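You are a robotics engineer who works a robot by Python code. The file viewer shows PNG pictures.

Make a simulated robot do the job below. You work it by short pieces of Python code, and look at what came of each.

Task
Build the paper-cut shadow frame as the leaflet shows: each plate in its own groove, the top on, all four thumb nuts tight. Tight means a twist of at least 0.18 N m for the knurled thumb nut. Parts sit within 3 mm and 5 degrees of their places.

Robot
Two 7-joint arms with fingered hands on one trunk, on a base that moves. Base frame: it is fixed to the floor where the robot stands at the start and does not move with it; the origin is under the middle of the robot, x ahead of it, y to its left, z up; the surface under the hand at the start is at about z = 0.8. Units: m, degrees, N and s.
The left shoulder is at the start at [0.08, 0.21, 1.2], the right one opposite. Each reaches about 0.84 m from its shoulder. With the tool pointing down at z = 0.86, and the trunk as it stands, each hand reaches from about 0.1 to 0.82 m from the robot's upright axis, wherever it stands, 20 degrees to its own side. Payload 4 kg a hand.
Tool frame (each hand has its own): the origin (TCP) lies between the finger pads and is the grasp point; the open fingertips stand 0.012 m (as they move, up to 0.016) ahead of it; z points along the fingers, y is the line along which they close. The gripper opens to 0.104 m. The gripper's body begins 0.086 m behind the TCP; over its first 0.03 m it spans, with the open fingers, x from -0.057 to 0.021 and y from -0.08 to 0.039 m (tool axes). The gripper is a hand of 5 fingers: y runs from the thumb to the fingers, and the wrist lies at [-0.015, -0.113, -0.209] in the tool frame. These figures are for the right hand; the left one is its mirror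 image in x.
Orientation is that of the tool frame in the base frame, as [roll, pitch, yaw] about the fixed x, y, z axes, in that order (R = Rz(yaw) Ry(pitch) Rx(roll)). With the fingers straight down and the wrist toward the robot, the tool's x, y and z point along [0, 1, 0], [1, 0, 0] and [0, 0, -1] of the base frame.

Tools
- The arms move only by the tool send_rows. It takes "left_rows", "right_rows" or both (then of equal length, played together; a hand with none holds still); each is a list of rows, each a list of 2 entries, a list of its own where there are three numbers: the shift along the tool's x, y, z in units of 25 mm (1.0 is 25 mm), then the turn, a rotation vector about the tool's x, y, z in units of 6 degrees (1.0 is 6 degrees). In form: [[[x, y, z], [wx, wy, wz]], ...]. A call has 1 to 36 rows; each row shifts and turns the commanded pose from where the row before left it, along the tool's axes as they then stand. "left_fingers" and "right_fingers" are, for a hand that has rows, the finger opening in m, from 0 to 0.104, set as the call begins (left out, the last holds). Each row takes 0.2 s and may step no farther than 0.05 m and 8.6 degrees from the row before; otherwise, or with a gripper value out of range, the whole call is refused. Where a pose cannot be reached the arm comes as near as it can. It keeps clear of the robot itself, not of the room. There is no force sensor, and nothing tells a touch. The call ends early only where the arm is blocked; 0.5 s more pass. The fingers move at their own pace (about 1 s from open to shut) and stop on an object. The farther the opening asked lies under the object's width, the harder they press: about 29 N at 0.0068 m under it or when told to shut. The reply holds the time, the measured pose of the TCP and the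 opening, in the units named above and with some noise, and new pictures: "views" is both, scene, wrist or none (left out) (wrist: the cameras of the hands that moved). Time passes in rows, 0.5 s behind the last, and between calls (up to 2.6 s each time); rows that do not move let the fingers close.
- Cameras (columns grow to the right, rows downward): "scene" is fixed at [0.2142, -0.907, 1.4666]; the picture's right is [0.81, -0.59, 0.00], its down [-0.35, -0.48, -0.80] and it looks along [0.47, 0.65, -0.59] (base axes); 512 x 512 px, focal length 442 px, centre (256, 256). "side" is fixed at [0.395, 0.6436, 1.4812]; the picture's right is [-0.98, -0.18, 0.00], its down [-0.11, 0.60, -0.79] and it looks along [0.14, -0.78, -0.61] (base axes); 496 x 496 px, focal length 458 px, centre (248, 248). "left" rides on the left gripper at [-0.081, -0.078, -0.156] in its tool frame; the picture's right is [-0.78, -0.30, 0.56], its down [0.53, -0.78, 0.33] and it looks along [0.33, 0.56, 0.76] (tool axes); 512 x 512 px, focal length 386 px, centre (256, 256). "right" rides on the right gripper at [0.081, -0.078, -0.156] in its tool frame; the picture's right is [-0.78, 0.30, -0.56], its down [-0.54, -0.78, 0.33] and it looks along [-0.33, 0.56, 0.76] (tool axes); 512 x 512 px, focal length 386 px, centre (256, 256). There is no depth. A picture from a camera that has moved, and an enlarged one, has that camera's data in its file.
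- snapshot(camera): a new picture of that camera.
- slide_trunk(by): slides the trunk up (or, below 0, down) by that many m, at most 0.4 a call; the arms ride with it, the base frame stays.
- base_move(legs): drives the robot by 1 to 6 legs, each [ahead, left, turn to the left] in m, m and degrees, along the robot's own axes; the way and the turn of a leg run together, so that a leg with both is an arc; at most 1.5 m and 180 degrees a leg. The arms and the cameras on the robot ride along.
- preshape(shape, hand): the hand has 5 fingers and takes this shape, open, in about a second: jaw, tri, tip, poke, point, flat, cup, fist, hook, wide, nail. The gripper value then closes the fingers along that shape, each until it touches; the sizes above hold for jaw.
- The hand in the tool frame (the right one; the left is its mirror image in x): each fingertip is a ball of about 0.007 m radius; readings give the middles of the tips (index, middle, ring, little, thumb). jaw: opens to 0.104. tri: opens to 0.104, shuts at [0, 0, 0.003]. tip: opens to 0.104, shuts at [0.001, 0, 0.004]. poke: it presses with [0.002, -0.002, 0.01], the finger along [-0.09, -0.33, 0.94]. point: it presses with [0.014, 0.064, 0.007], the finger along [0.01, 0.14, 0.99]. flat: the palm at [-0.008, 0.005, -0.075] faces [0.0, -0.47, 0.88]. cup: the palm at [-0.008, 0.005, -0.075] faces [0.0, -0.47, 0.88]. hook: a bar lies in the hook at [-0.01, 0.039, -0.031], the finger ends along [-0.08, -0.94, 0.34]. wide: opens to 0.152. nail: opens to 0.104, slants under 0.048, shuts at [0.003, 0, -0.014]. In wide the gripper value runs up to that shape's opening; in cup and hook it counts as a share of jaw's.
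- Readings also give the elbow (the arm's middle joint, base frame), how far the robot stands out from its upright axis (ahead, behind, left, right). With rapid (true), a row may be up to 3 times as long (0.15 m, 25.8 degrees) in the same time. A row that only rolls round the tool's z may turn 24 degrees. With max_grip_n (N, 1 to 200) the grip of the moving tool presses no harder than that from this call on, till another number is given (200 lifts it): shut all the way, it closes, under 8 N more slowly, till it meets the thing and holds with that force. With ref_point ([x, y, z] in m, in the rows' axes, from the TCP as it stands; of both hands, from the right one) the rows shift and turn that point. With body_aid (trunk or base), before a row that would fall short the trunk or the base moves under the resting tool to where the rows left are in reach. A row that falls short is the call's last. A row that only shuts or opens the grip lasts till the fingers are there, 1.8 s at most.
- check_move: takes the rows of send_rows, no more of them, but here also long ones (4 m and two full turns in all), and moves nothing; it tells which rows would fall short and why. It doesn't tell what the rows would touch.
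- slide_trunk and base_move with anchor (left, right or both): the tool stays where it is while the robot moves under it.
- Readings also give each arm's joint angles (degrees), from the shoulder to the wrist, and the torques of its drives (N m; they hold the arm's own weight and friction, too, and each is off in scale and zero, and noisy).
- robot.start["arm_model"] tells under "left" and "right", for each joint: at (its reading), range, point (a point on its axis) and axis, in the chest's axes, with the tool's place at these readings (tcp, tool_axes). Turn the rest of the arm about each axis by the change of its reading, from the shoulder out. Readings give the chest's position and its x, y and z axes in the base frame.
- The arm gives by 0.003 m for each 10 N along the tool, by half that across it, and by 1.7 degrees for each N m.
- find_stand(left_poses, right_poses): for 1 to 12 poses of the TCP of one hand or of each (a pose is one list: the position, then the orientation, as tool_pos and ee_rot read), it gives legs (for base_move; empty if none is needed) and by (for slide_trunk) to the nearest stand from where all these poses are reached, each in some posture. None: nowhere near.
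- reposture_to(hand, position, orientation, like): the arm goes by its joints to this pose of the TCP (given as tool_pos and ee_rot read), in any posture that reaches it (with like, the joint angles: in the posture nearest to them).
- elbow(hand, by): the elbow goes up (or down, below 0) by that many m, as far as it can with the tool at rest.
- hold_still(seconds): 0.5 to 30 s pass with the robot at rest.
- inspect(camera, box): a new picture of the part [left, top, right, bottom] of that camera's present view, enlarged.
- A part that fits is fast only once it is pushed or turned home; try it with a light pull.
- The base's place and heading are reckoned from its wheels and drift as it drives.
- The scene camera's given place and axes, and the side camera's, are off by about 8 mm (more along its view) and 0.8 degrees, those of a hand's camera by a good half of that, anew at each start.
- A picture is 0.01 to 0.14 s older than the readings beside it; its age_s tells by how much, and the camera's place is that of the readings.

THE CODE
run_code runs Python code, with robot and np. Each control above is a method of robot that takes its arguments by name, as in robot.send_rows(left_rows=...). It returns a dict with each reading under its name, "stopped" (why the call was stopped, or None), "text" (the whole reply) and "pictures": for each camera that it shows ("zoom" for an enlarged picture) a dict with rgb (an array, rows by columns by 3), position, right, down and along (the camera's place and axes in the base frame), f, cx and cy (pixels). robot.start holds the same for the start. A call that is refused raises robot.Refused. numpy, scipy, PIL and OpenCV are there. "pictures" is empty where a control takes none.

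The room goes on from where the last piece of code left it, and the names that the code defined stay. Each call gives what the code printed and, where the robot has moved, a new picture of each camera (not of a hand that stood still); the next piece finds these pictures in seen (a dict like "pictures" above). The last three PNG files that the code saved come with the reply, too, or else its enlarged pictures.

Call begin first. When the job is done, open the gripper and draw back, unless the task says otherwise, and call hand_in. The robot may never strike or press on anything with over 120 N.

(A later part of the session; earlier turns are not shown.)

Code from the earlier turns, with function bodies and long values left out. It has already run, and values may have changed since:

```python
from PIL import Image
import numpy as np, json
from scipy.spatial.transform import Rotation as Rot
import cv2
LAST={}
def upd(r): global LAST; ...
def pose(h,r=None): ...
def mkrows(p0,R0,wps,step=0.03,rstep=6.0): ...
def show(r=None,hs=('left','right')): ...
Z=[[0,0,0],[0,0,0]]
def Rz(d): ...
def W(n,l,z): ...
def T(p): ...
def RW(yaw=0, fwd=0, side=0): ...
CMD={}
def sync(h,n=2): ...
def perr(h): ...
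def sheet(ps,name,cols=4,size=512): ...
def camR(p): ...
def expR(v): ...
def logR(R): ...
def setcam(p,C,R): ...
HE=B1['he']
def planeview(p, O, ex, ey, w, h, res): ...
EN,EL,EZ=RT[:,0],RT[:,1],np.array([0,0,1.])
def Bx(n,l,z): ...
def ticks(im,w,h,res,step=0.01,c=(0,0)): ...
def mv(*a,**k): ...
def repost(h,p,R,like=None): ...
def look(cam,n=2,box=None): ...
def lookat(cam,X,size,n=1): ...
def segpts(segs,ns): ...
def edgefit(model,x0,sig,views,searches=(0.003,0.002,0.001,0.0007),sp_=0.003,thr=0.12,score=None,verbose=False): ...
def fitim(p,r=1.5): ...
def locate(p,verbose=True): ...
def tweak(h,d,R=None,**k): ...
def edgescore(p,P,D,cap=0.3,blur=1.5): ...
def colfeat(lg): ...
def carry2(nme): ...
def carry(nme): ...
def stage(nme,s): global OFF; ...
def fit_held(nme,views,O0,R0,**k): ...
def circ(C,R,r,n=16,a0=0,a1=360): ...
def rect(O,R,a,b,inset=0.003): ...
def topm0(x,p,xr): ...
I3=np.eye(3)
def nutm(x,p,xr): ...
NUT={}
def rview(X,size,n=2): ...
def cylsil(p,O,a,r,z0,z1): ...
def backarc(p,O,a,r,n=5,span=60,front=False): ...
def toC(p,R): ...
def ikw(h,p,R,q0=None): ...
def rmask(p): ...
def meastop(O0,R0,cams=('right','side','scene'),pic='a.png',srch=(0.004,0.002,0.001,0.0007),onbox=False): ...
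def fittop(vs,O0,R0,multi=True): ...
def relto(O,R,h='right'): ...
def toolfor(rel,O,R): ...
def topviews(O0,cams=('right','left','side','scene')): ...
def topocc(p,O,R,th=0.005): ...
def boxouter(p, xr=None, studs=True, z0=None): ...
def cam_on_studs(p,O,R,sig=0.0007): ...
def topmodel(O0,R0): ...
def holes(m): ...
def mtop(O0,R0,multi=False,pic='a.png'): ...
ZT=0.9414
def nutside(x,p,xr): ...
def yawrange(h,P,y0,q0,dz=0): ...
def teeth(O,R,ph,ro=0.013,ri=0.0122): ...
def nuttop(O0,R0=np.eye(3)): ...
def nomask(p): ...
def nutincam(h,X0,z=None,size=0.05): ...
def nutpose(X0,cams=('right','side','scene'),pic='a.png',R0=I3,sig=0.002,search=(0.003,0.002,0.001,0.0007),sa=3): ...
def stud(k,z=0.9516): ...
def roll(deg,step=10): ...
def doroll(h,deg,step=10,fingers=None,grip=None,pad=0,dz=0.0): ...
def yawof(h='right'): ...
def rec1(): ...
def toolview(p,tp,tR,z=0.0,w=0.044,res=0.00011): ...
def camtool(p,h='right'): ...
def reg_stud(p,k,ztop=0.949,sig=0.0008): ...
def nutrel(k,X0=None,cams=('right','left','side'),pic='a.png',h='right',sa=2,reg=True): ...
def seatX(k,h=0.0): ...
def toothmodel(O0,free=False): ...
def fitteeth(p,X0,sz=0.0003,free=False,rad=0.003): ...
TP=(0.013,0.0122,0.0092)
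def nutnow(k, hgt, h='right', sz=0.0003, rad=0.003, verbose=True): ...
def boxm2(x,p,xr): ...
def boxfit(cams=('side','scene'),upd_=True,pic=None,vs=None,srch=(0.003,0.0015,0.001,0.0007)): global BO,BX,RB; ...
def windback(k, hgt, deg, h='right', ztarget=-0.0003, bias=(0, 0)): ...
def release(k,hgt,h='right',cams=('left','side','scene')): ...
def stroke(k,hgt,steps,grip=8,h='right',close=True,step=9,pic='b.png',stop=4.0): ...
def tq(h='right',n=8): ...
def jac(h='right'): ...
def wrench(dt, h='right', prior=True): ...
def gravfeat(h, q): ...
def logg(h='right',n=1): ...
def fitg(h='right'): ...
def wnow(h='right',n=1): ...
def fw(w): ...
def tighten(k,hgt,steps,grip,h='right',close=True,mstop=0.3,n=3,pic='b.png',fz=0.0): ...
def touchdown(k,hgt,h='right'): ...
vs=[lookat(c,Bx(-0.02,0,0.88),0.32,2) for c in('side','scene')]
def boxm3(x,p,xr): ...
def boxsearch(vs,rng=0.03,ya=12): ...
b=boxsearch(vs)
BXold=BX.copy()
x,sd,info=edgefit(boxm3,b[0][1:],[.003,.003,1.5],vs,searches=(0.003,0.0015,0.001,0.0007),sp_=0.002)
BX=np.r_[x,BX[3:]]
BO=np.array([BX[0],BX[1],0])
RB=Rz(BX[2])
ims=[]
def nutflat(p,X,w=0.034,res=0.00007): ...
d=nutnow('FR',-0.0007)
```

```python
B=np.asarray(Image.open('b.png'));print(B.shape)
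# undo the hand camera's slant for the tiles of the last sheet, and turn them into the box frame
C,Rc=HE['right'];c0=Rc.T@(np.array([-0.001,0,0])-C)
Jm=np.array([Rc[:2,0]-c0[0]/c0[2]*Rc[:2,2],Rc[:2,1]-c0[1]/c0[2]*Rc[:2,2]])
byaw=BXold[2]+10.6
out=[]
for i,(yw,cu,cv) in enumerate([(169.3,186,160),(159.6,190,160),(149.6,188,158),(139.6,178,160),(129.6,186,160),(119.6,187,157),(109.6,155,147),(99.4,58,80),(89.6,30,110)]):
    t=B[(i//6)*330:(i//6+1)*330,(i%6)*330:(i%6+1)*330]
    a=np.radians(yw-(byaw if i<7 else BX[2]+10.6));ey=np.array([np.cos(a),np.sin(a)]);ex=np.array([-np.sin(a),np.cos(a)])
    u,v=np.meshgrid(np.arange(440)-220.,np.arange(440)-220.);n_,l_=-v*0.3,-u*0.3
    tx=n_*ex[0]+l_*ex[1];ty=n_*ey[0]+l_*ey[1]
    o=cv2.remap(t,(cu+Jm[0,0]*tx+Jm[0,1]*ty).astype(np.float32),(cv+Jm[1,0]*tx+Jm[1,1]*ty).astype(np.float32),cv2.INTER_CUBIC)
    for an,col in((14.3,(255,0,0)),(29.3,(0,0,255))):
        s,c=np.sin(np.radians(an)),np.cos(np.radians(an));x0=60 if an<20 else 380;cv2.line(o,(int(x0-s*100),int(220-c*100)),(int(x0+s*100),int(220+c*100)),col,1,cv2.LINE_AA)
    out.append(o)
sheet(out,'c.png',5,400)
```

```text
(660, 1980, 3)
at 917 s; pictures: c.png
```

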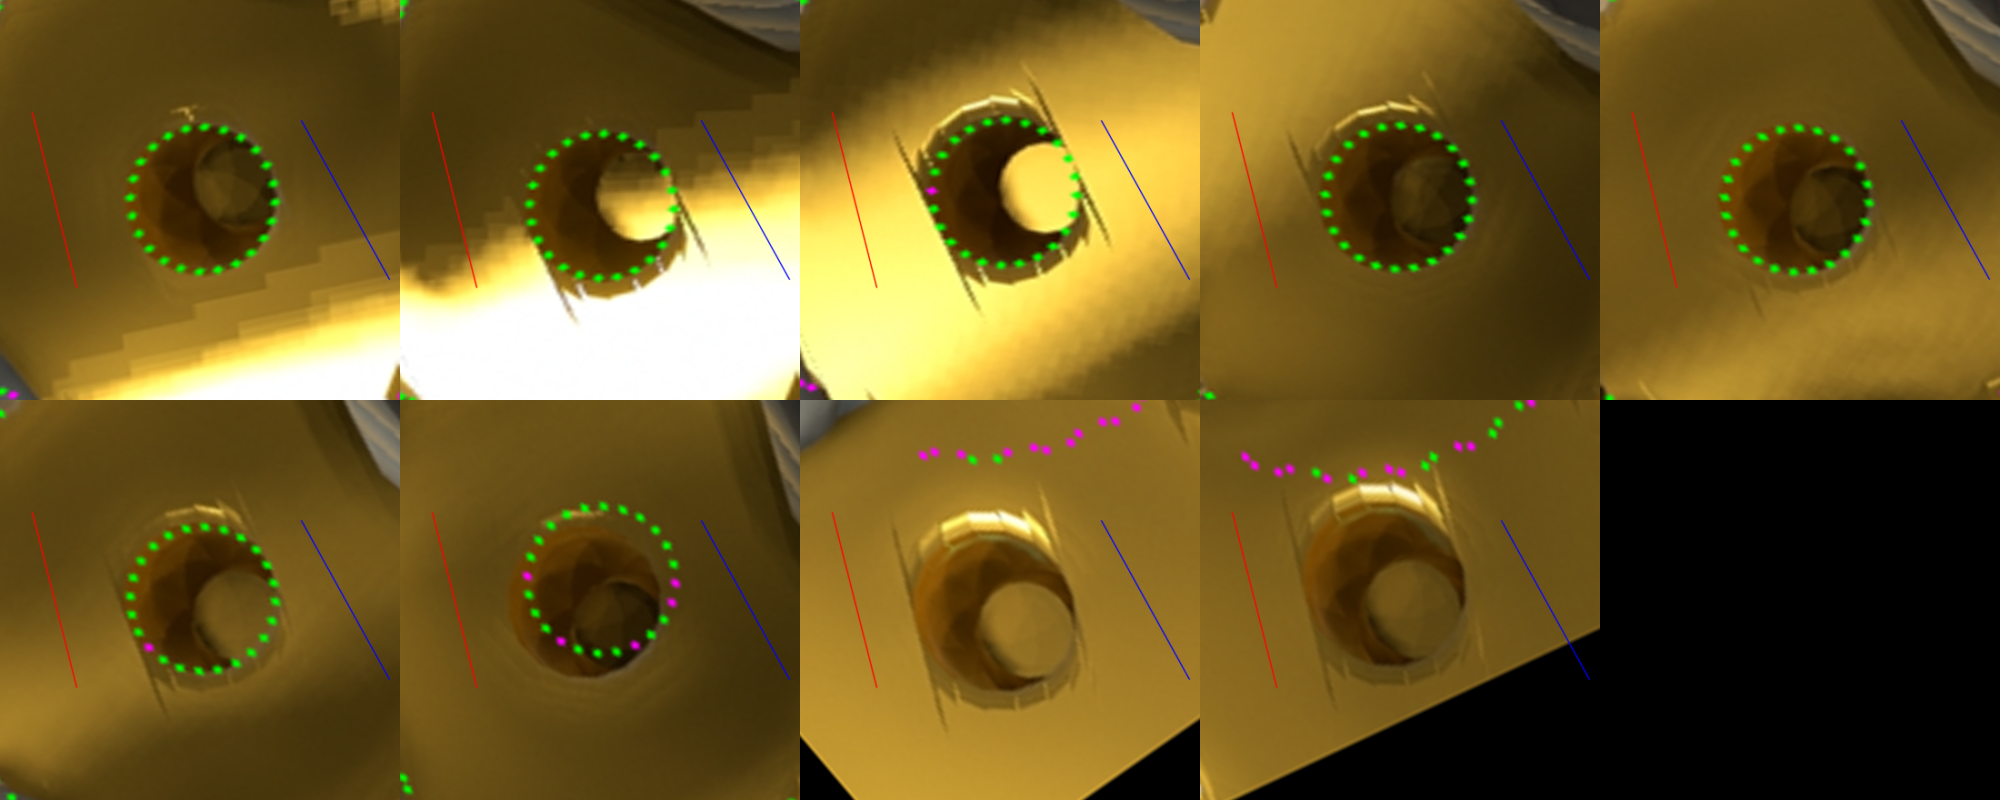

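```python
CREASE={'FR':14.3}
seeds=[[-40,60,100,100,-30,-70,-30],[-30,50,60,60,-60,-60,40],[-20,50,70,50,-20,-50,-40],[-10,70,100,50,-90,-70,-100],[-10,55,50,20,-86,-60,94],[-50,45,105,110,-40,-60,0]]
def bestik(h,p,R,dz=0):
    out=[]
    for s in seeds:
        s=np.array(s,float)
        if h=='right': s=s*[-1,1,-1,1,-1,1,-1]
        q,e,mg,P=ikw(h,p-EZ*dz,R,s);out.append((round(e,3),-round(mg),list(np.round(q).astype(int)),list(np.round(T(P[3]+EZ*dz),2))))
    out.sort();return [(a,-b,[int(x) for x in c],[float(x) for x in d]) for a,b,c,d in out[:1]]
for dz in (0,-0.06):
    print('trunk',dz)
    for y in (-120,-105,-90): print(' C',y,bestik('left',NUT['C'],RW(y),dz))
    for y in (-60,-30,0,20): print(' B left',y,bestik('left',NUT['B'],RW(y),dz))
    for y in (-20,0,30): print(' B right',y,bestik('right',NUT['B'],RW(y),dz))
    for y in (-30,0,30,60): print(' D',y,bestik('left',NUT['D'],RW(y),dz))
    for k in ('BL','FL','BR'):
        for y in (-120,-90,-60,-30): print('  ',k,y,bestik('left',stud(k,0.97),RW(y),dz))
```

```text
trunk 0
 C -120 [(np.float64(0.0), 14, [-22, 58, 75, 16, -33, -82, -125], [0.53, -0.0, 1.15])]
 C -105 [(np.float64(0.0), 31, [-31, 52, 73, 33, -20, -82, -118], [0.49, -0.03, 1.13])]
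 C -90 [(np.float64(0.0), 39, [-20, 35, 16, 45, 28, -76, -90], [0.45, 0.05, 1.06])]
 B left -60 [(np.float64(0.081), 0, [-6, 63, 79, 2, -42, -42, -73], [0.56, 0.06, 1.17])]
 B left -30 [(np.float64(0.0), 12, [-23, 58, 73, 14, -39, -31, -41], [0.52, -0.0, 1.15])]
 B left 0 [(np.float64(0.0), 15, [-31, 56, 61, 17, -70, -30, 26], [0.5, -0.03, 1.14])]
 B left 20 [(np.float64(0.04), 0, [-25, 62, 30, 2, -73, -41, 75], [0.53, -0.01, 1.16])]
 B right -20 [(np.float64(0.012), 0, [-27, 61, -45, 2, 4, -43, 74], [0.53, -0.21, 1.16])]
 B right 0 [(np.float64(0.0), 12, [-17, 56, -54, 14, 17, -35, 49], [0.54, -0.25, 1.14])]
 B right 30 [(np.float64(0.0), 9, [-12, 57, -47, 11, 55, -28, -18], [0.54, -0.27, 1.14])]
 D -30 [(np.float64(0.0), 24, [-74, -42, 96, 63, 82, -64, -83], [0.23, 0.3, 1.09])]
 D 0 [(np.float64(0.0), 38, [24, 15, 52, 77, 25, -77, -80], [0.37, 0.12, 1.02])]
 D 30 [(np.float64(0.0), 59, [-9, 3, 70, 86, 19, -56, -38], [0.31, 0.09, 1.01])]
 D 60 [(np.float64(0.0), 58, [-27, -6, 68, 89, -9, -52, 24], [0.26, 0.11, 1.02])]
   BL -120 [(np.float64(0.0), 19, [15, 47, -54, 73, 74, -96, -77], [0.5, 0.18, 1.1])]
   BL -90 [(np.float64(0.0), 17, [-60, 75, 103, 88, -44, -98, -123], [0.43, -0.15, 1.24])]
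   BL -60 [(np.float64(0.0), 28, [-73, 67, 101, 101, -28, -87, -95], [0.36, -0.16, 1.2])]
   BL -30 [(np.float64(0.0), 33, [-60, 14, 38, 107, -3, -82, -10], [0.32, 0.05, 1.02])]
   FL -120 [(np.float64(0.0), 12, [-70, 82, 113, 102, -62, -103, -157], [0.39, -0.17, 1.28])]
   FL -90 [(np.float64(0.0), 15, [-78, 77, 114, 114, -41, -100, -133], [0.35, -0.18, 1.25])]
   FL -60 [(np.float64(0.0), 24, [-55, -5, 28, 123, 21, -86, -27], [0.27, 0.14, 1.02])]
   FL -30 [(np.float64(0.0), 20, [-52, -9, 9, 127, -7, -82, 12], [0.26, 0.16, 1.02])]
   BR -120 [(np.float64(0.0), 20, [-62, 74, 92, 55, -45, -95, -116], [0.42, -0.15, 1.23])]
   BR -90 [(np.float64(0.0), 30, [-74, 69, 90, 73, -32, -85, -94], [0.36, -0.16, 1.2])]
   BR -60 [(np.float64(0.0), 36, [-63, 33, 32, 84, 1, -79, -29], [0.36, -0.02, 1.05])]
   BR -30 [(np.float64(0.0), 39, [-67, 30, 24, 86, -19, -76, 10], [0.35, -0.01, 1.04])]
trunk -0.06
 C -120 [(np.float64(0.0), 21, [-32, 61, 80, 34, -35, -94, -127], [0.51, -0.04, 1.11])]
 C -105 [(np.float64(0.0), 24, [-17, 41, 10, 46, 30, -91, -96], [0.47, 0.05, 1.02])]
 C -90 [(np.float64(0.0), 30, [-19, 35, 13, 57, 29, -85, -82], [0.45, 0.06, 1.0])]
 B left -60 [(np.float64(0.0), 3, [-13, 66, 58, 5, -19, -50, -72], [0.56, 0.04, 1.12])]
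 B left -30 [(np.float64(0.0), 31, [-33, 60, 73, 33, -33, -43, -45], [0.51, -0.04, 1.1])]
 B left 0 [(np.float64(0.0), 33, [-40, 57, 66, 35, -59, -39, 10], [0.48, -0.06, 1.08])]
 B left 20 [(np.float64(0.0), 24, [-38, 58, 56, 26, -76, -47, 50], [0.49, -0.05, 1.09])]
 B right -20 [(np.float64(0.0), 21, [-18, 58, -46, 23, 4, -57, 70], [0.54, -0.25, 1.08])]
 B right 0 [(np.float64(0.0), 31, [-9, 54, -51, 33, 13, -49, 47], [0.54, -0.29, 1.07])]
 B right 30 [(np.float64(0.0), 30, [-3, 55, -53, 32, 44, -40, -3], [0.54, -0.31, 1.07])]
 D -30 [(np.float64(0.0), 14, [48, 24, 25, 73, 27, -101, -97], [0.38, 0.18, 0.97])]
 D 0 [(np.float64(0.0), 28, [24, 16, 51, 87, 23, -87, -74], [0.37, 0.13, 0.96])]
 D 30 [(np.float64(0.0), 47, [-6, 6, 69, 96, 15, -68, -37], [0.32, 0.09, 0.96])]
 D 60 [(np.float64(0.0), 48, [-43, 9, 97, 99, -12, -61, 5], [0.32, 0.06, 0.96])]
   BL -120 [(np.float64(0.0), 26, [22, 62, -70, 77, 93, -89, -69], [0.54, 0.23, 1.11])]
   BL -90 [(np.float64(0.0), 18, [-59, 89, 104, 93, -58, -97, -125], [0.44, -0.16, 1.25])]
   BL -60 [(np.float64(0.0), 27, [-71, 81, 100, 105, -42, -88, -99], [0.38, -0.18, 1.21])]
   BL -30 [(np.float64(0.0), 23, [-84, 49, 79, 112, -27, -85, -42], [0.31, -0.11, 1.05])]
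   FL -120 [(np.float64(0.0), 31, [35, 57, -81, 106, 89, -84, -53], [0.49, 0.27, 1.09])]
   FL -90 [(np.float64(0.0), 17, [-76, 92, 110, 119, -56, -98, -136], [0.36, -0.18, 1.27])]
   FL -60 [(np.float64(0.0), 18, [-89, 88, 111, 129, -39, -85, -109], [0.29, -0.19, 1.25])]
   FL -30 [(np.float64(0.0), 14, [-55, 2, 13, 133, -7, -98, 8], [0.29, 0.11, 0.95])]
   BR -120 [(np.float64(0.0), 18, [-63, 85, 98, 59, -56, -97, -117], [0.42, -0.16, 1.23])]
   BR -90 [(np.float64(0.0), 27, [-74, 80, 93, 77, -44, -88, -96], [0.36, -0.18, 1.2])]
   BR -60 [(np.float64(0.0), 28, [-77, 49, 56, 88, -16, -87, -43], [0.33, -0.1, 1.05])]
   BR -30 [(np.float64(0.0), 30, [-71, 38, 30, 90, -24, -85, 4], [0.35, -0.05, 1.01])]
at 917 s; pictures: none, as the robot has not moved
```

```python
mv('right',[(W(0.56,-0.32,1.06),RW(35)),(W(0.585,-0.40,1.06),RW(45))],pad=2);show(hs=['right'])
LOBS=False
sync('left',1)
RC=RW(-103)
print(robot.check_move(left_rows=mkrows(*CMD['left'],[(np.r_[NUT['C'][:2],1.02]+EN*0.015+EL*0.01,RC)],0.03,6))['text'])
r=repost('left',np.r_[NUT['C'][:2],1.03]+EN*0.015+EL*0.01,RC,like=[-45,70,90,60,-35,-95,-118]);show(hs=['left']);print(perr('left'))
```

```text
right [0.5026, -0.5004, 1.0593] [180.0, -0.2, 124.1] w 0.0396 q [99.1, 83.9, -98.9, 116.3, 100.4, -52.4, -34.2] el [0.119, -0.6368, 1.2945]
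every row is in reach
left fingertips at the last pose, as now bent (base frame): [[0.701, -0.23, 1.017], [0.718, -0.238, 1.017], [0.74, -0.227, 1.076], [0.75, -0.231, 1.083], [0.719, -0.213, 1.018]]
left [0.7125, -0.2254, 1.029] [179.8, 0.1, -23.4] w 0.0071 q [-42.0, 76.7, 85.9, 61.9, -44.1, -106.6, -118.5] el [0.4777, -0.1904, 1.249]
(array([-0.5,  0.1, -1. ]), array([-0.17,  0.14,  0.2 ]))
at 922 s; pictures: scene, right, left, side
```

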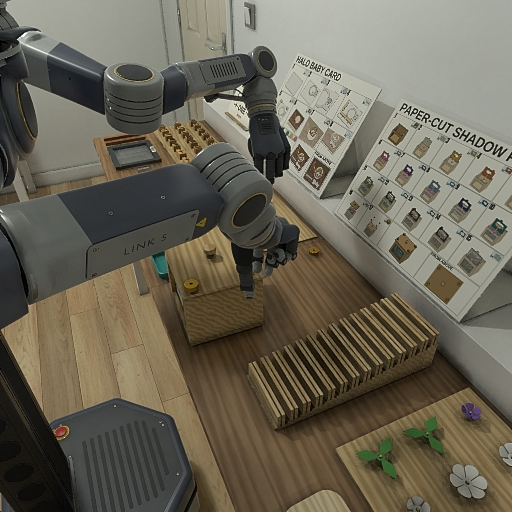

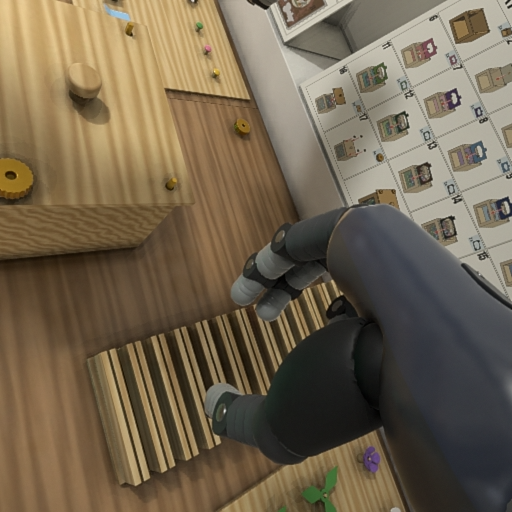

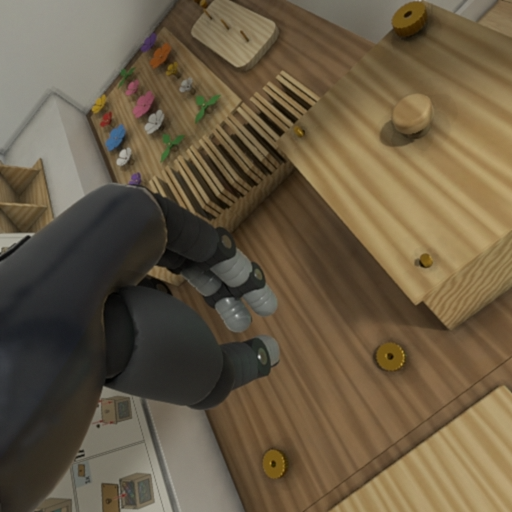

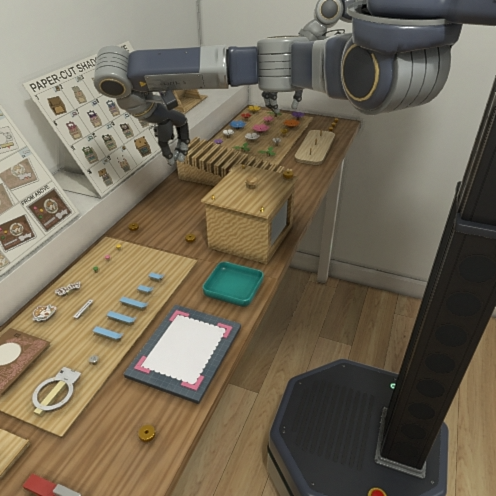

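```python
def nutat(X0,h,rad=0.003,sz=0.0003,verbose=True):
    p=nomask(lookat(h,X0-EZ*0.003,0.045,1));X,r,info=fitteeth(p,X0,sz,rad=rad)
    tp,tR=camtool(p,h);it=(X-tp)@tR
    d=dict(p=p,X=X,ph=r[0]%15,it=it,off=X-tp,info=info)
    if verbose: print('nut in tool',np.round(it*1e3,1),'vs map',np.round(T(X-X0)*1e3,1),'phase %.1f'%d['ph'],info,'w',LAST[h+'_gripper_width'],'perr',perr(h)[0])
    return d
for k in NUT: NUT[k][2]=0.8115
mv('left',[(np.r_[NUT['C'][:2],0.95]+EN*0.008,RC,0.025),(np.r_[NUT['C'][:2],0.85],RC,0.02)],fingers=0.038,pad=2);show(hs=['left']);print(LAST['left_fingertips'])
d=nutat(NUT['C'],'left',0.004)
sheet([fitim(d['p']),lookat('side',NUT['C']+EZ*0.07,0.3,1),lookat('right',NUT['C']+EZ*0.1,0.3,1)],'a.png',3,660)
```

```text
left [0.6974, -0.2317, 0.8488] [179.8, 0.1, -23.4] w 0.036 q [-36.4, 59.2, 92.4, 41.8, -35.9, -84.0, -122.4] el [0.4744, -0.148, 1.1741]
[[-0.0093, 0.0264, 0.0049], [0.0092, 0.0257, 0.0042], [0.0251, -0.0066, -0.0556], [0.0359, -0.0079, -0.0621], [-0.0005, -0.0279, 0.0026]]
nut in tool [-0.4  0.7 37.9] vs map [-0.4  0.7 -0. ] phase 3.7 (153, 154) w 0.036 perr [ 0.8  1.2 -1.2]
at 925 s; pictures: scene, left, side, a.png
```

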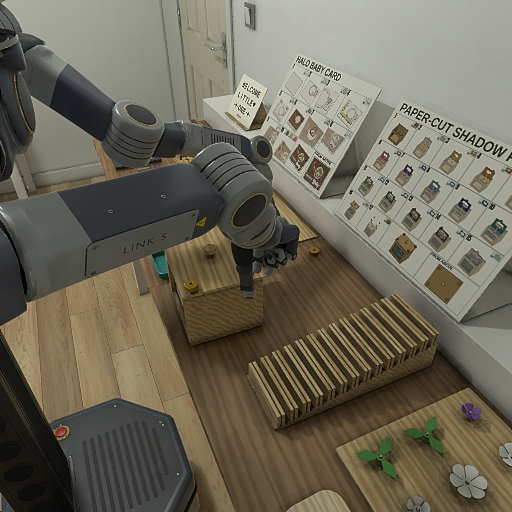

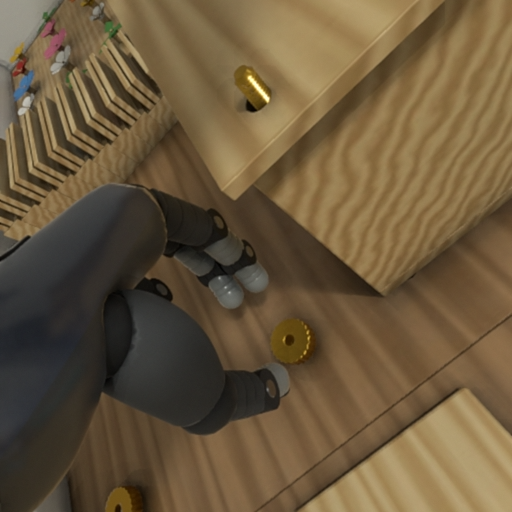

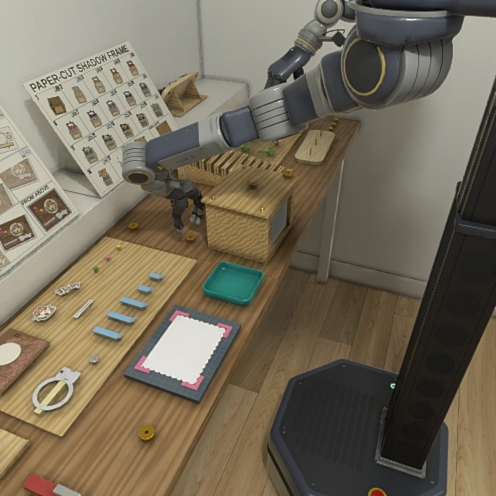

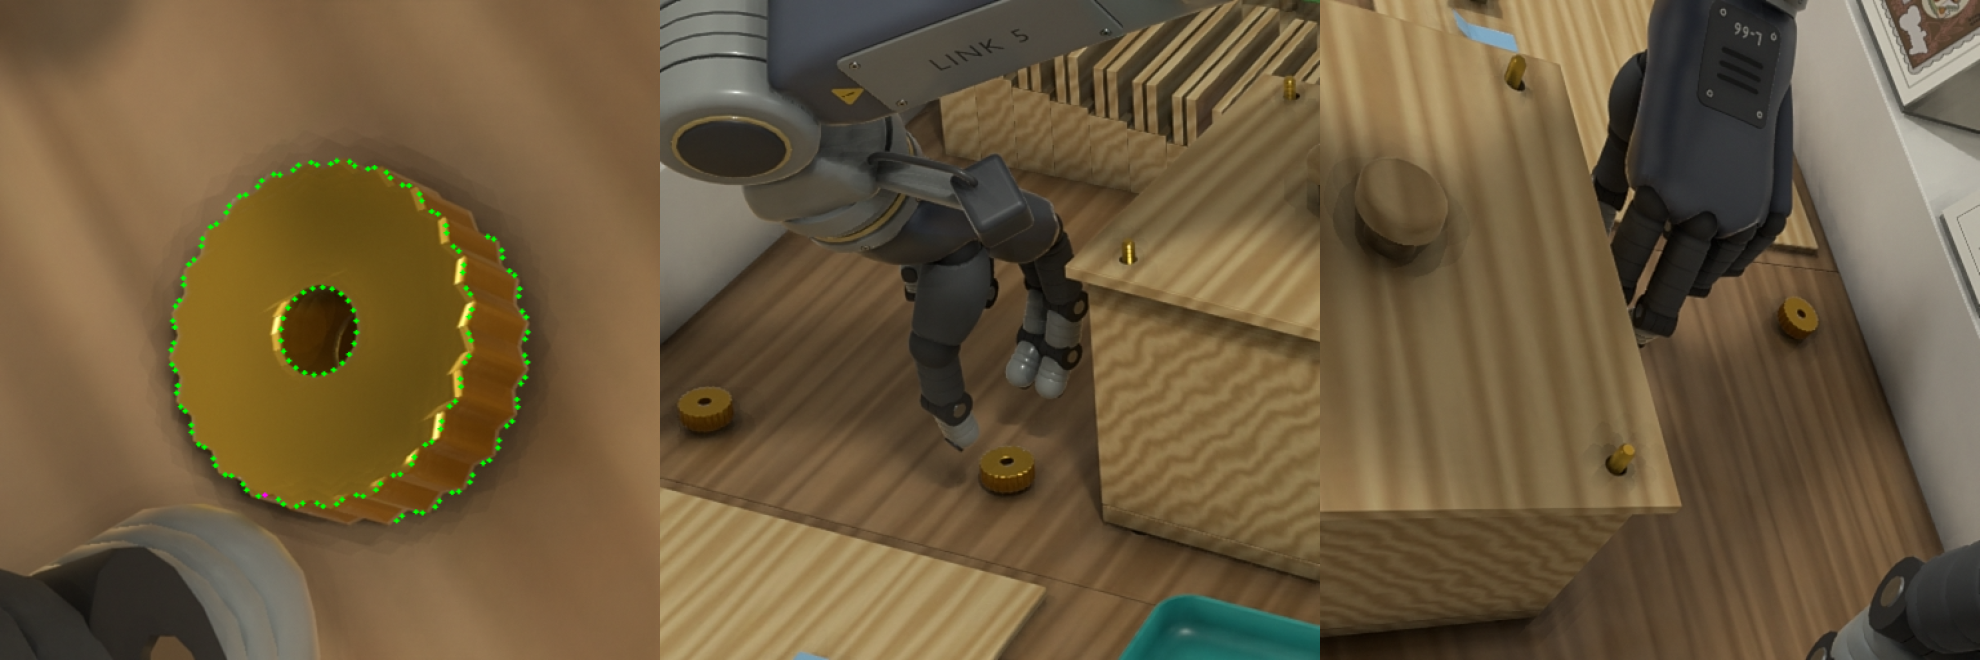

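```python
def picknut(h,key,d=None,grip=7):
    X0=NUT[key]
    if d is None: d=nutat(X0,h,0.004)
    R=CMD[h][1]
    tweak(h,R@(d['it']-[0,-0.0005,0.005]),step=0.008,fingers=0.035,pad=1)
    d=nutat(X0,h);t0=np.mean([LAST[h+'_joint torques']]+list(tq(h,2)),0)
    tweak(h,R@np.r_[d['it'][:2]-[0,-0.0005],d['it'][2]-0.002],step=0.002)
    for i in range(4):
        d=nutat(X0,h);w=wrench(np.mean([LAST[h+'_joint torques']]+list(tq(h,1)),0)-t0,h);print(fw(w))
        if w[2]>1.5 or d['it'][2]<0.0002: break
        tweak(h,R@np.array([0,0,0.0009]),step=0.002)
    upd(robot.send_rows(**{h+'_rows':[Z]*5,h+'_fingers':0.0,'max_grip_n':grip}));print(LAST[h+'_fingertips'],LAST[h+'_gripper_width'])
    d1=nutat(X0,h)
    tweak(h,EZ*0.016,step=0.006,pad=1)
    d2=inhand(h,d1['it'])
    sheet([fitim(d1['p']),fitim(d2['p'])],'a.png',2,600);return d2
def inhand(h,it0,sz=0.0008):
    tp,tR=pose(h);return nutat(tp+tR@it0,h,0.002,sz)
dn=picknut('left','C',d)
```

```text
nut in tool [-0.2  0.4  5.9] vs map [-0.4  0.2 -0. ] phase 3.9 (148, 154) w 0.0349 perr [ 0.3  2.6 -0.1]
nut in tool [ 0.9 -0.8  1.7] vs map [-0.1 -0.  -0. ] phase 3.8 (140, 154) w 0.0349 perr [ 0.3  1.7 -0.2]
F [-0.1 -0.  -0.1] M [-0.03  0.04  0.03]
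nut in tool [ 0.2 -1.8  0.6] vs map [-0.9  0.6 -0.1] phase 3.5 (144, 154) w 0.0351 perr [-0.4  0.8  0.3]
F [0.1 0.6 1.3] M [ 0.08 -0.03  0.04]
nut in tool [ 0.3 -1.6  0.6] vs map [-0.9  0.5 -0.1] phase 3.5 (143, 154) w 0.0351 perr [-0.6  0.9  1.2]
F [-0.   1.   3.3] M [-0.02  0.   -0.03]
[[-0.0091, 0.0127, 0.0044], [0.0079, 0.0144, 0.0045], [0.0254, -0.0059, -0.0632], [0.0352, -0.0072, -0.0674], [0.0004, -0.0187, 0.0037]] 0.0162
nut in tool [ 1.5 -0.6  1.1] vs map [ 1.  -0.5 -0.1] phase 1.5 (136, 152) w 0.0162 perr [1.  1.3 1.5]
nut in tool [ 1.3 -0.8  0.6] vs map [ 0.1  0.1 -0.4] phase 2.2 (139, 154) w 0.0174 perr [-0.3  0.8  1. ]
at 934 s; pictures: scene, left, side, a.png
```

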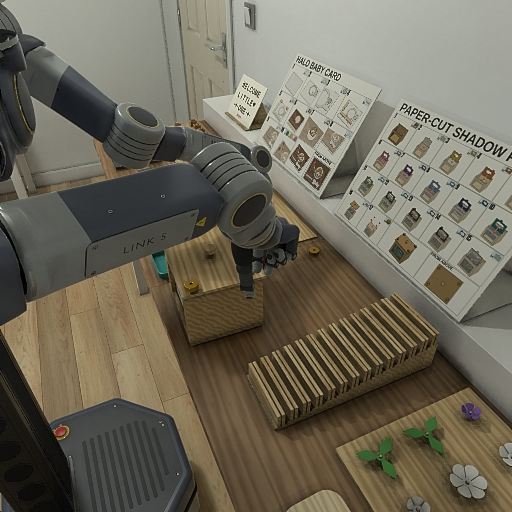

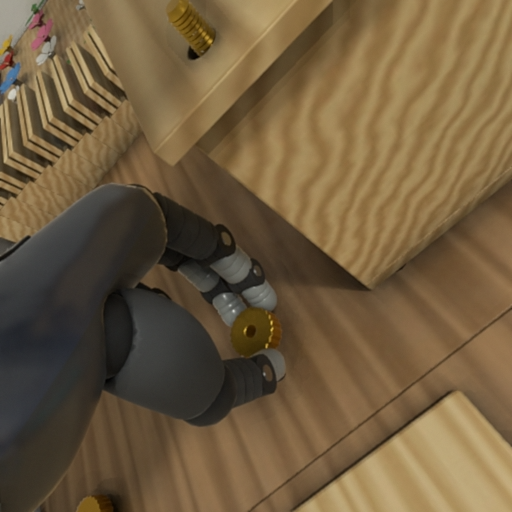

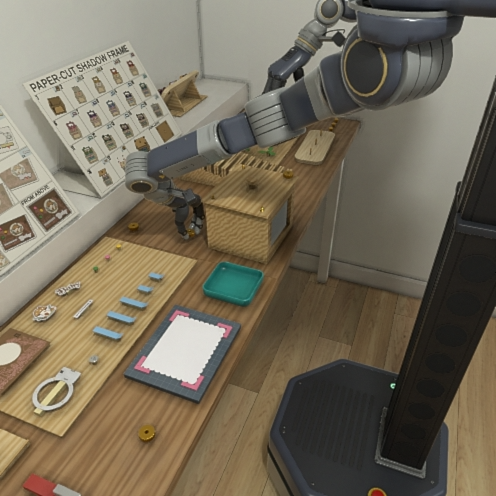

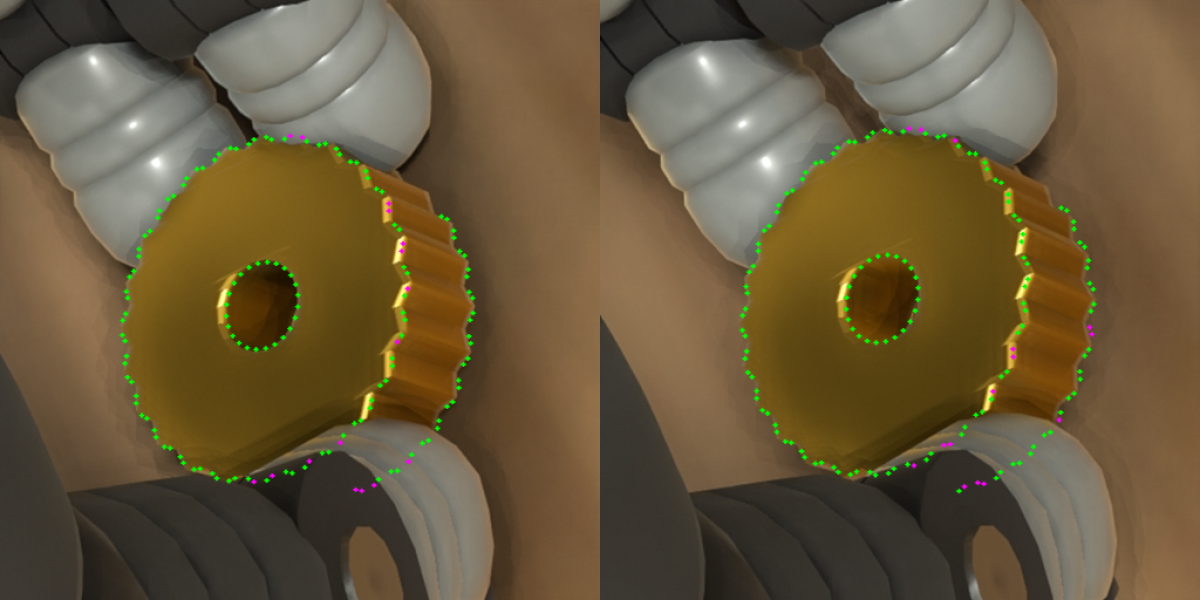

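```python
NH=0.013
def studin(h,k,rad=0.003):
    X0=stud(k);p=nomask(lookat(h,X0-EZ*0.004,0.035,1))
    def sm(x,q,xr):
        O=np.r_[X0[:2]+x[:2],0];return cylsil(q,O,EZ,0.00295,ZT+0.0005,0.9497)+circ(O+EZ*0.9516,I3,0.0018,8)+backarc(q,O+EZ*0.9500,EZ,0.0029,6,80)
    best=None;S=sm(np.zeros(2),p,None);P,D=segpts(S,[max(2,int(np.linalg.norm(b-a)/0.0007)) for a,b in S]);g=np.arange(-rad,rad+1e-9,0.0003)
    for dx in g:
        for dy in g:
            s=edgescore(p,P+[dx,dy,0],D,cap=0.15,blur=2.0)
            if best is None or s>best[0]: best=(s,dx,dy)
    x,sd,info=edgefit(sm,best[1:],[.001,.001],[p],searches=(0.0006,0.0004),sp_=0.0007,thr=0.05)
    print('stud vs map',np.round(np.r_[x,0]@RB*1e3,1)[:2],info)
    return X0+np.r_[x,0],p
def above(h,k,dn,R,hgt=0.042):
    return seatX(k,hgt)-R@dn['it'],R
RP=RW(-85);p0=CMD['left'][0]
mv('left',[(p0+EZ*0.04+EN*0.006,RC,0.015),(np.r_[p0[:2],1.0]+EN*0.006,RC,0.025),(*above('left','BL',dn,RP),0.02)],pad=2);show(hs=['left'])
dn=inhand('left',dn['it']);Xs,ps=studin('left','BL');print('nut-stud',np.round((dn['X']-Xs)@RB*1e3,1))
sheet([fitim(dn['p']),fitim(ps)],'a.png',2,600)
```

```text
left [0.6246, -0.2105, 0.9961] [179.9, 0.1, -5.8] w 0.0157 q [-62.8, 70.6, 97.1, 93.0, -37.1, -101.4, -115.8] el [0.3781, -0.2223, 1.2302]
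nut in tool [ 2.1 -0.6  1.4] vs map [-0.2  0.1 -0.3] phase 2.7 (133, 154) w 0.0157 perr [-0.1  0.9 -0.9]
stud vs map [-0.9  0.2] [(46, 50)]
nut-stud [ 0.6  0.7 43.5]
at 937 s; pictures: scene, left, side, a.png
```

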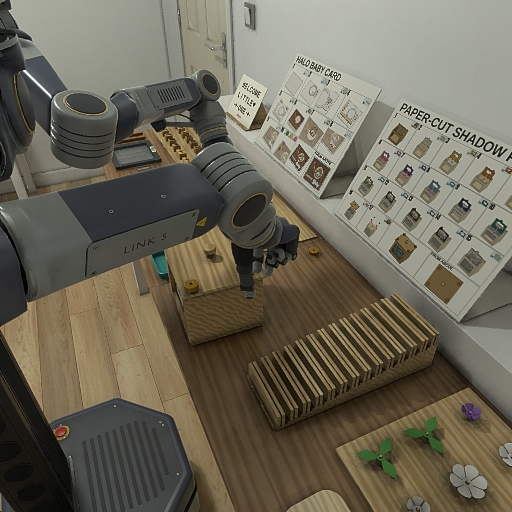

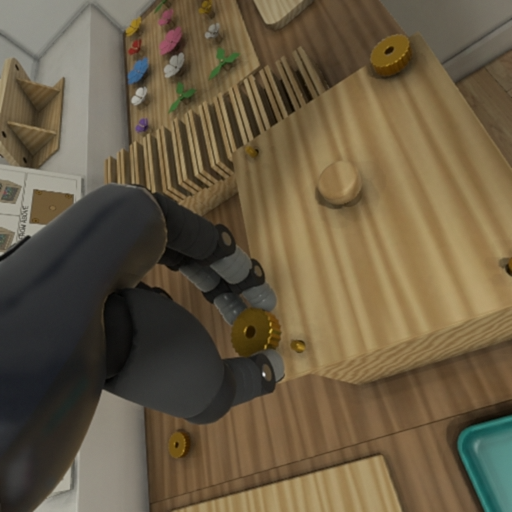

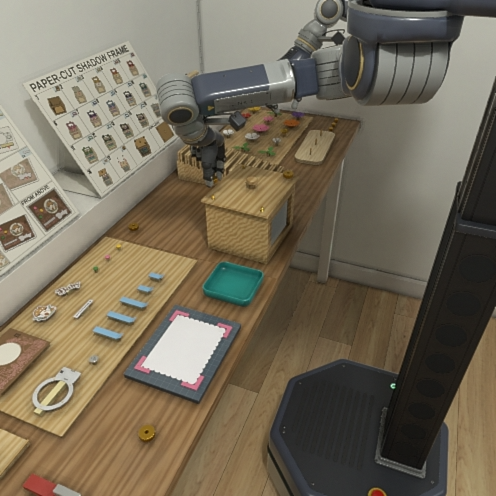

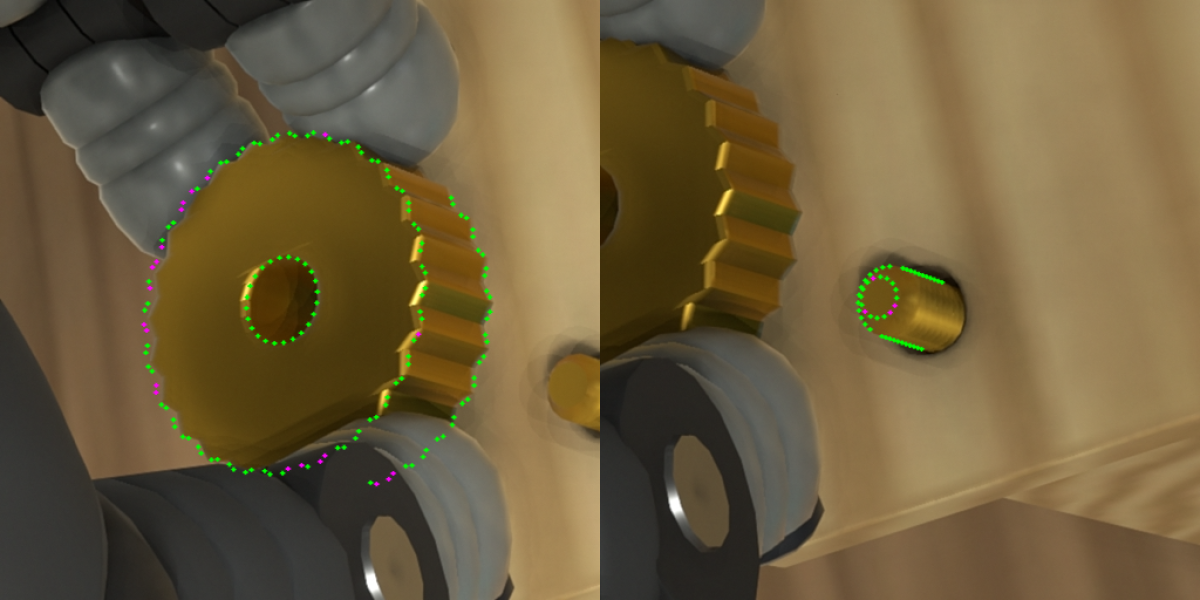

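```python
def toothmodel6(O0,R0):
    def f(x,p,xr):
        O=O0+x[:3];R=expR(np.radians([x[4],x[5],0]))@R0;ro,ri,hk=TP
        d=p['position']-O0;d[2]=0;d/=np.linalg.norm(d)
        if p['f']/np.linalg.norm(p['position']-O0)<6000:   # far view: plain rings
            return circ(O-R[:,2]*0.0002,R,0.0033,10)+circ(O-R[:,2]*0.0002,R,0.0126,24)+backarc(p,O-R[:,2]*hk,R[:,2],0.0126,8,55,True)
        S=teeth(O,R,x[3],ro,ri);Sr=teeth(O0,R0,xr[3],0.013,0.0122)
        c=[((a+b)/2-O0)@d/0.0126 for a,b in Sr];Sb=teeth(O-R[:,2]*hk,R,x[3],ro,ri)
        return S+[s for s,cc in zip(Sb,c) if cc>0.45]+circ(O-R[:,2]*0.0002,R,0.0033,12)
    return f
def nut6(h,dn,cams=(),pic='a.png',k=None):
    tp,tR=pose(h);d=nutat(tp+tR@dn['it'],h,0.002,0.0003,False);R0=I3 if 'Rt' not in dn else tR@dn['Rt']
    R0=Rot.align_vectors([R0[:,2]],[EZ])[0].as_matrix()
    x,sd,info=edgefit(toothmodel6(d['X'],R0),[0,0,0,d['ph'],0,0],[.001,.001,.001,2,4,4],[d['p']],searches=(0.0008,0.0005,0.0004),sp_=0.001,thr=0.05)
    X=d['X']+x[:3];R=expR(np.radians([x[4],x[5],0]))@R0;tp,tR=camtool(d['p'],h)
    o=dict(p=d['p'],X=X,R=R,it=(X-tp)@tR,Rt=tR.T@R,ph=x[3],hub=X-R[:,2]*NH)
    print('in tool',np.round(o['it']*1e3,1),'axis tilt (box)',np.round(np.degrees(R[:,2]@RB)[:2],1),info,np.round(sd*[1e3,1e3,1e3,1,1,1],2),LAST[h+'_gripper_width'])
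    ims=[fitim(d['p'])]
    if cams:
        vs=[]
        for c in cams:
            p=nomask(lookat(c,X-EZ*0.008,0.05,1))
            if c in OBS: setcam(p,*OBS[c])
            print(reg_stud(p,k,min(0.949,X[2]-NH-0.007)),end=' ');vs.append(p)
        y,sd,info=edgefit(toothmodel6(X,R),[0,0,0,x[3],0,0],[.001,.001,.001,.01,.5,.5],vs,searches=(0.002,0.001,0.0007),sp_=0.001,thr=0.06)
        o['Xe']=X+y[:3];print('\n outside views: d',np.round(y[:3]@RB*1e3,1),info,np.round(sd[:3]*1e3,2));ims+=[fitim(p) for p in vs]
    if k:
        print(' hub-stud: by hand cam',np.round((o['hub']-stud(k))@RB*1e3,1),'outside' ,np.round((o['hub']+o['Xe']-X-stud(k))@RB*1e3,1) if cams else '')
    if pic: sheet(ims,pic,len(ims),min(660,2000//len(ims)))
    return o
p=look('right');locate(p);OBS={'right':(p['position'].copy(),camR(p))}
dn=nut6('left',dn,('side','right','scene'),k='BL');print((dn['hub']-Xs)@RB*1e3)
```

```text
locate right 276 / 309 [ 0.2 -0.1 -0.7] [-0.02  0.12 -0.02]
in tool [ 2.6 -0.2  2.2] axis tilt (box) [ 3.8 -1.5] [(145, 154)] [0.33 0.37 0.67 0.78 0.97 0.98] 0.0157
('side', array([0.2, 0.1]), (13, 18), True) ('right', array([0., 0.]), (18, 18), True) ('scene', array([0., 0.]), (0, 18), False) 
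 outside views: d [0.7 0.5 0. ] [(27, 116), (5, 116), (23, 116)] [0.24 0.22 0.14]
 hub-stud: by hand cam [-0.7  1.  29.8] outside [-0.   1.5 29.8]
[ 0.1809  0.7387 29.7763]
at 937 s; pictures: a.png
```

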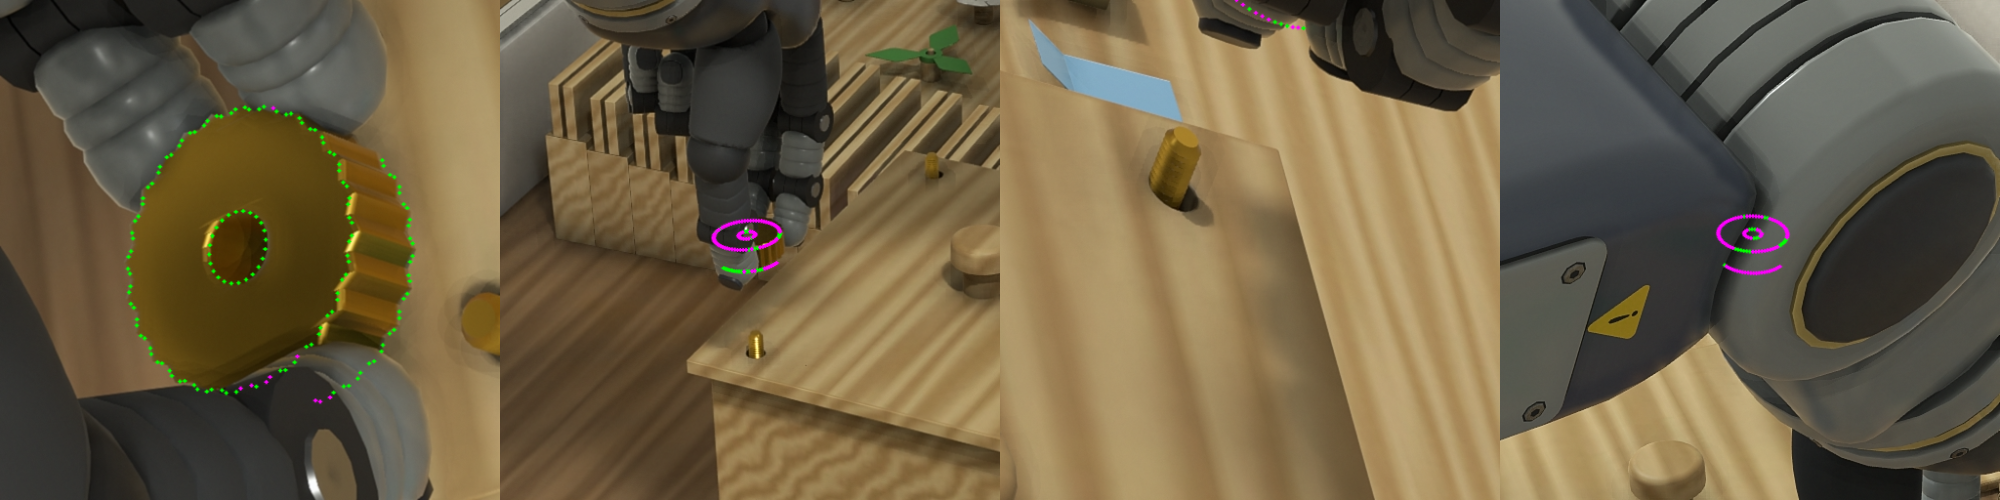

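```python
def aim(h,dn,Xs,gap,gain=0.85):
    ax=dn['R'][:,2];dR=expR(logR(Rot.align_vectors([EZ],[ax])[0].as_matrix())*gain)
    tp,tR=camtool(dn['p'],h);p,R=CMD[h]
    tgt=Xs+EZ*gap-dR@(dn['hub']-tp)
    return p+(tgt-tp),dR@R
def lower_on(h,k,dn,gap,depth=0.0068):
    t0=np.mean([LAST[h+'_joint torques']]+list(tq(h,1)),0);z=gap;R=CMD[h][1]
    while z>-depth+1e-5:
        s=min(0.0025,z+depth);tweak(h,-EZ*s,step=0.002);z-=s
        w=wrench(np.array(LAST[h+'_joint torques'])-t0,h);tp,tR=pose(h);d=nutat(tp+tR@dn['it'],h,0.002,0.0002,False)
        print('z %.1f'%(z*1e3),fw(w),np.round(d['it']*1e3,1),d['info'],LAST[h+'_gripper_width'])
        if w[2]>3 or np.linalg.norm(d['it'][:2]-dn['it'][:2])>0.0015: print('resistance');return z
    return z
mv('left',(*aim('left',dn,Xs,0.024),0.004),rstep=1.5,pad=1)
dn=nut6('left',dn,k='BL');Xs,ps=studin('left','BL');print('hub-stud',np.round((dn['hub']-Xs)@RB*1e3,1))
mv('left',(*aim('left',dn,Xs,0.003,0.5),0.005),pad=1)
dn=nut6('left',dn,k='BL',pic=None)
sheet([fitim(dn['p']),fitim(ps),lookat('side',stud('BL'),0.05,1),lookat('right',stud('BL'),0.06,1)],'a.png',4,500)
```

```text
in tool [3.  0.2 3. ] axis tilt (box) [0.8 0.8] [(143, 154)] [0.37 0.39 0.64 0.81 0.95 0.95] 0.0157
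 hub-stud: by hand cam [ 0.2 -1.6 22.4] outside 
stud vs map [-0.9  0.4] [(49, 50)]
hub-stud [ 1.1 -1.9 22.4]
in tool [2.4 0.3 2.7] axis tilt (box) [-1.2  0.4] [(146, 154)] [0.36 0.38 0.63 0.8  0.96 0.91] 0.0164
 hub-stud: by hand cam [-0.3  0.8  4.3] outside
at 939 s; pictures: scene, left, side, a.png
```

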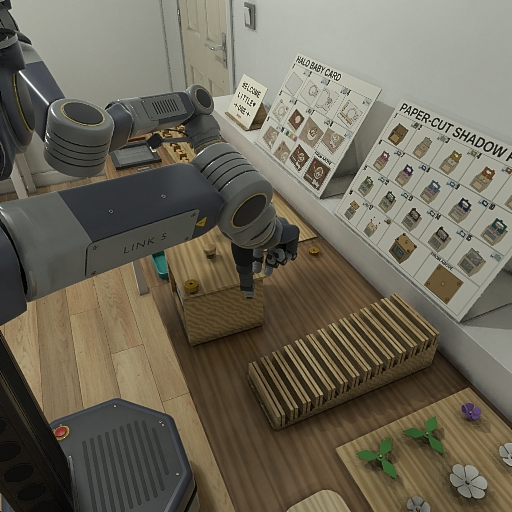

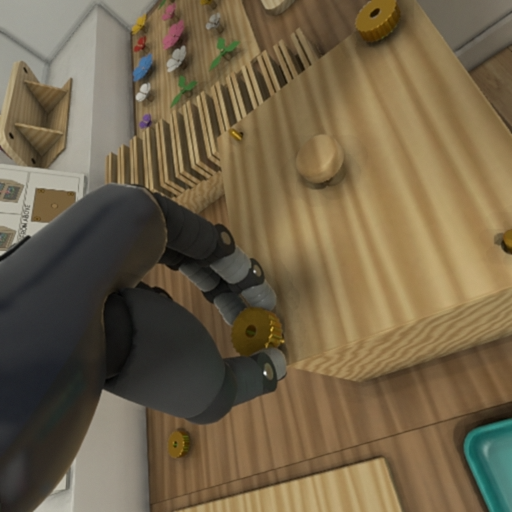

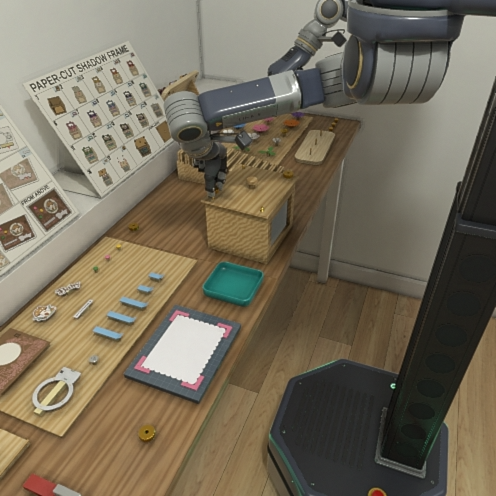

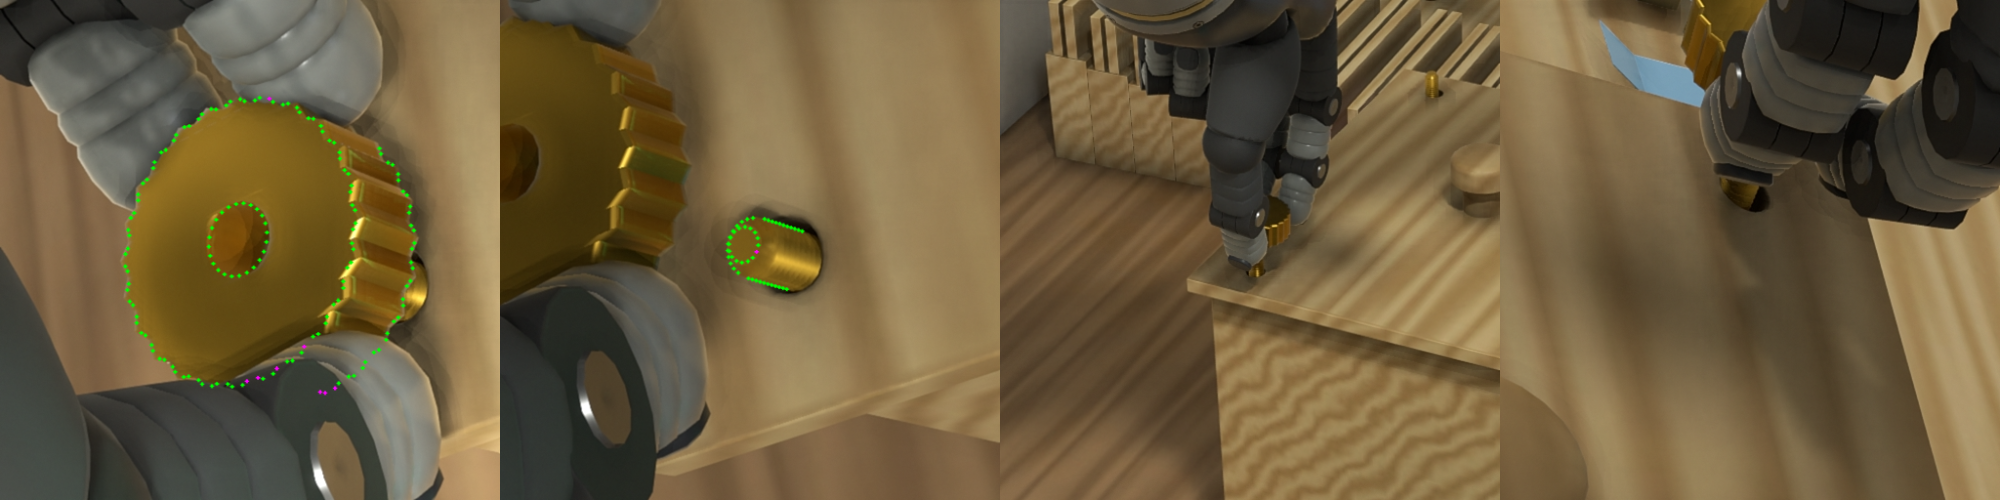

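```python
tweak('left',-RB[:,1]*0.0007-EZ*0.002,step=0.002)
z=lower_on('left','BL',dn,0.0030)
sheet([lookat('left',seatX('BL'),0.05,1),lookat('side',stud('BL'),0.05,1),lookat('right',stud('BL'),0.06,1)],'a.png',3,600)
```

```text
z 0.5 F [0.  0.2 0.8] M [-0.07 -0.01 -0.02] [2.5 0.4 3. ] (140, 154) 0.015
z -2.0 F [-0.3 -0.4  0.1] M [-0.02  0.03 -0.02] [2.3 0.2 2.7] (136, 154) 0.015
z -4.5 F [-0.2 -0.7  3.8] M [-0.06  0.11  0.05] [3.2 1.  2.6] (109, 154) 0.0166
resistance
at 943 s; pictures: scene, left, side, a.png
```

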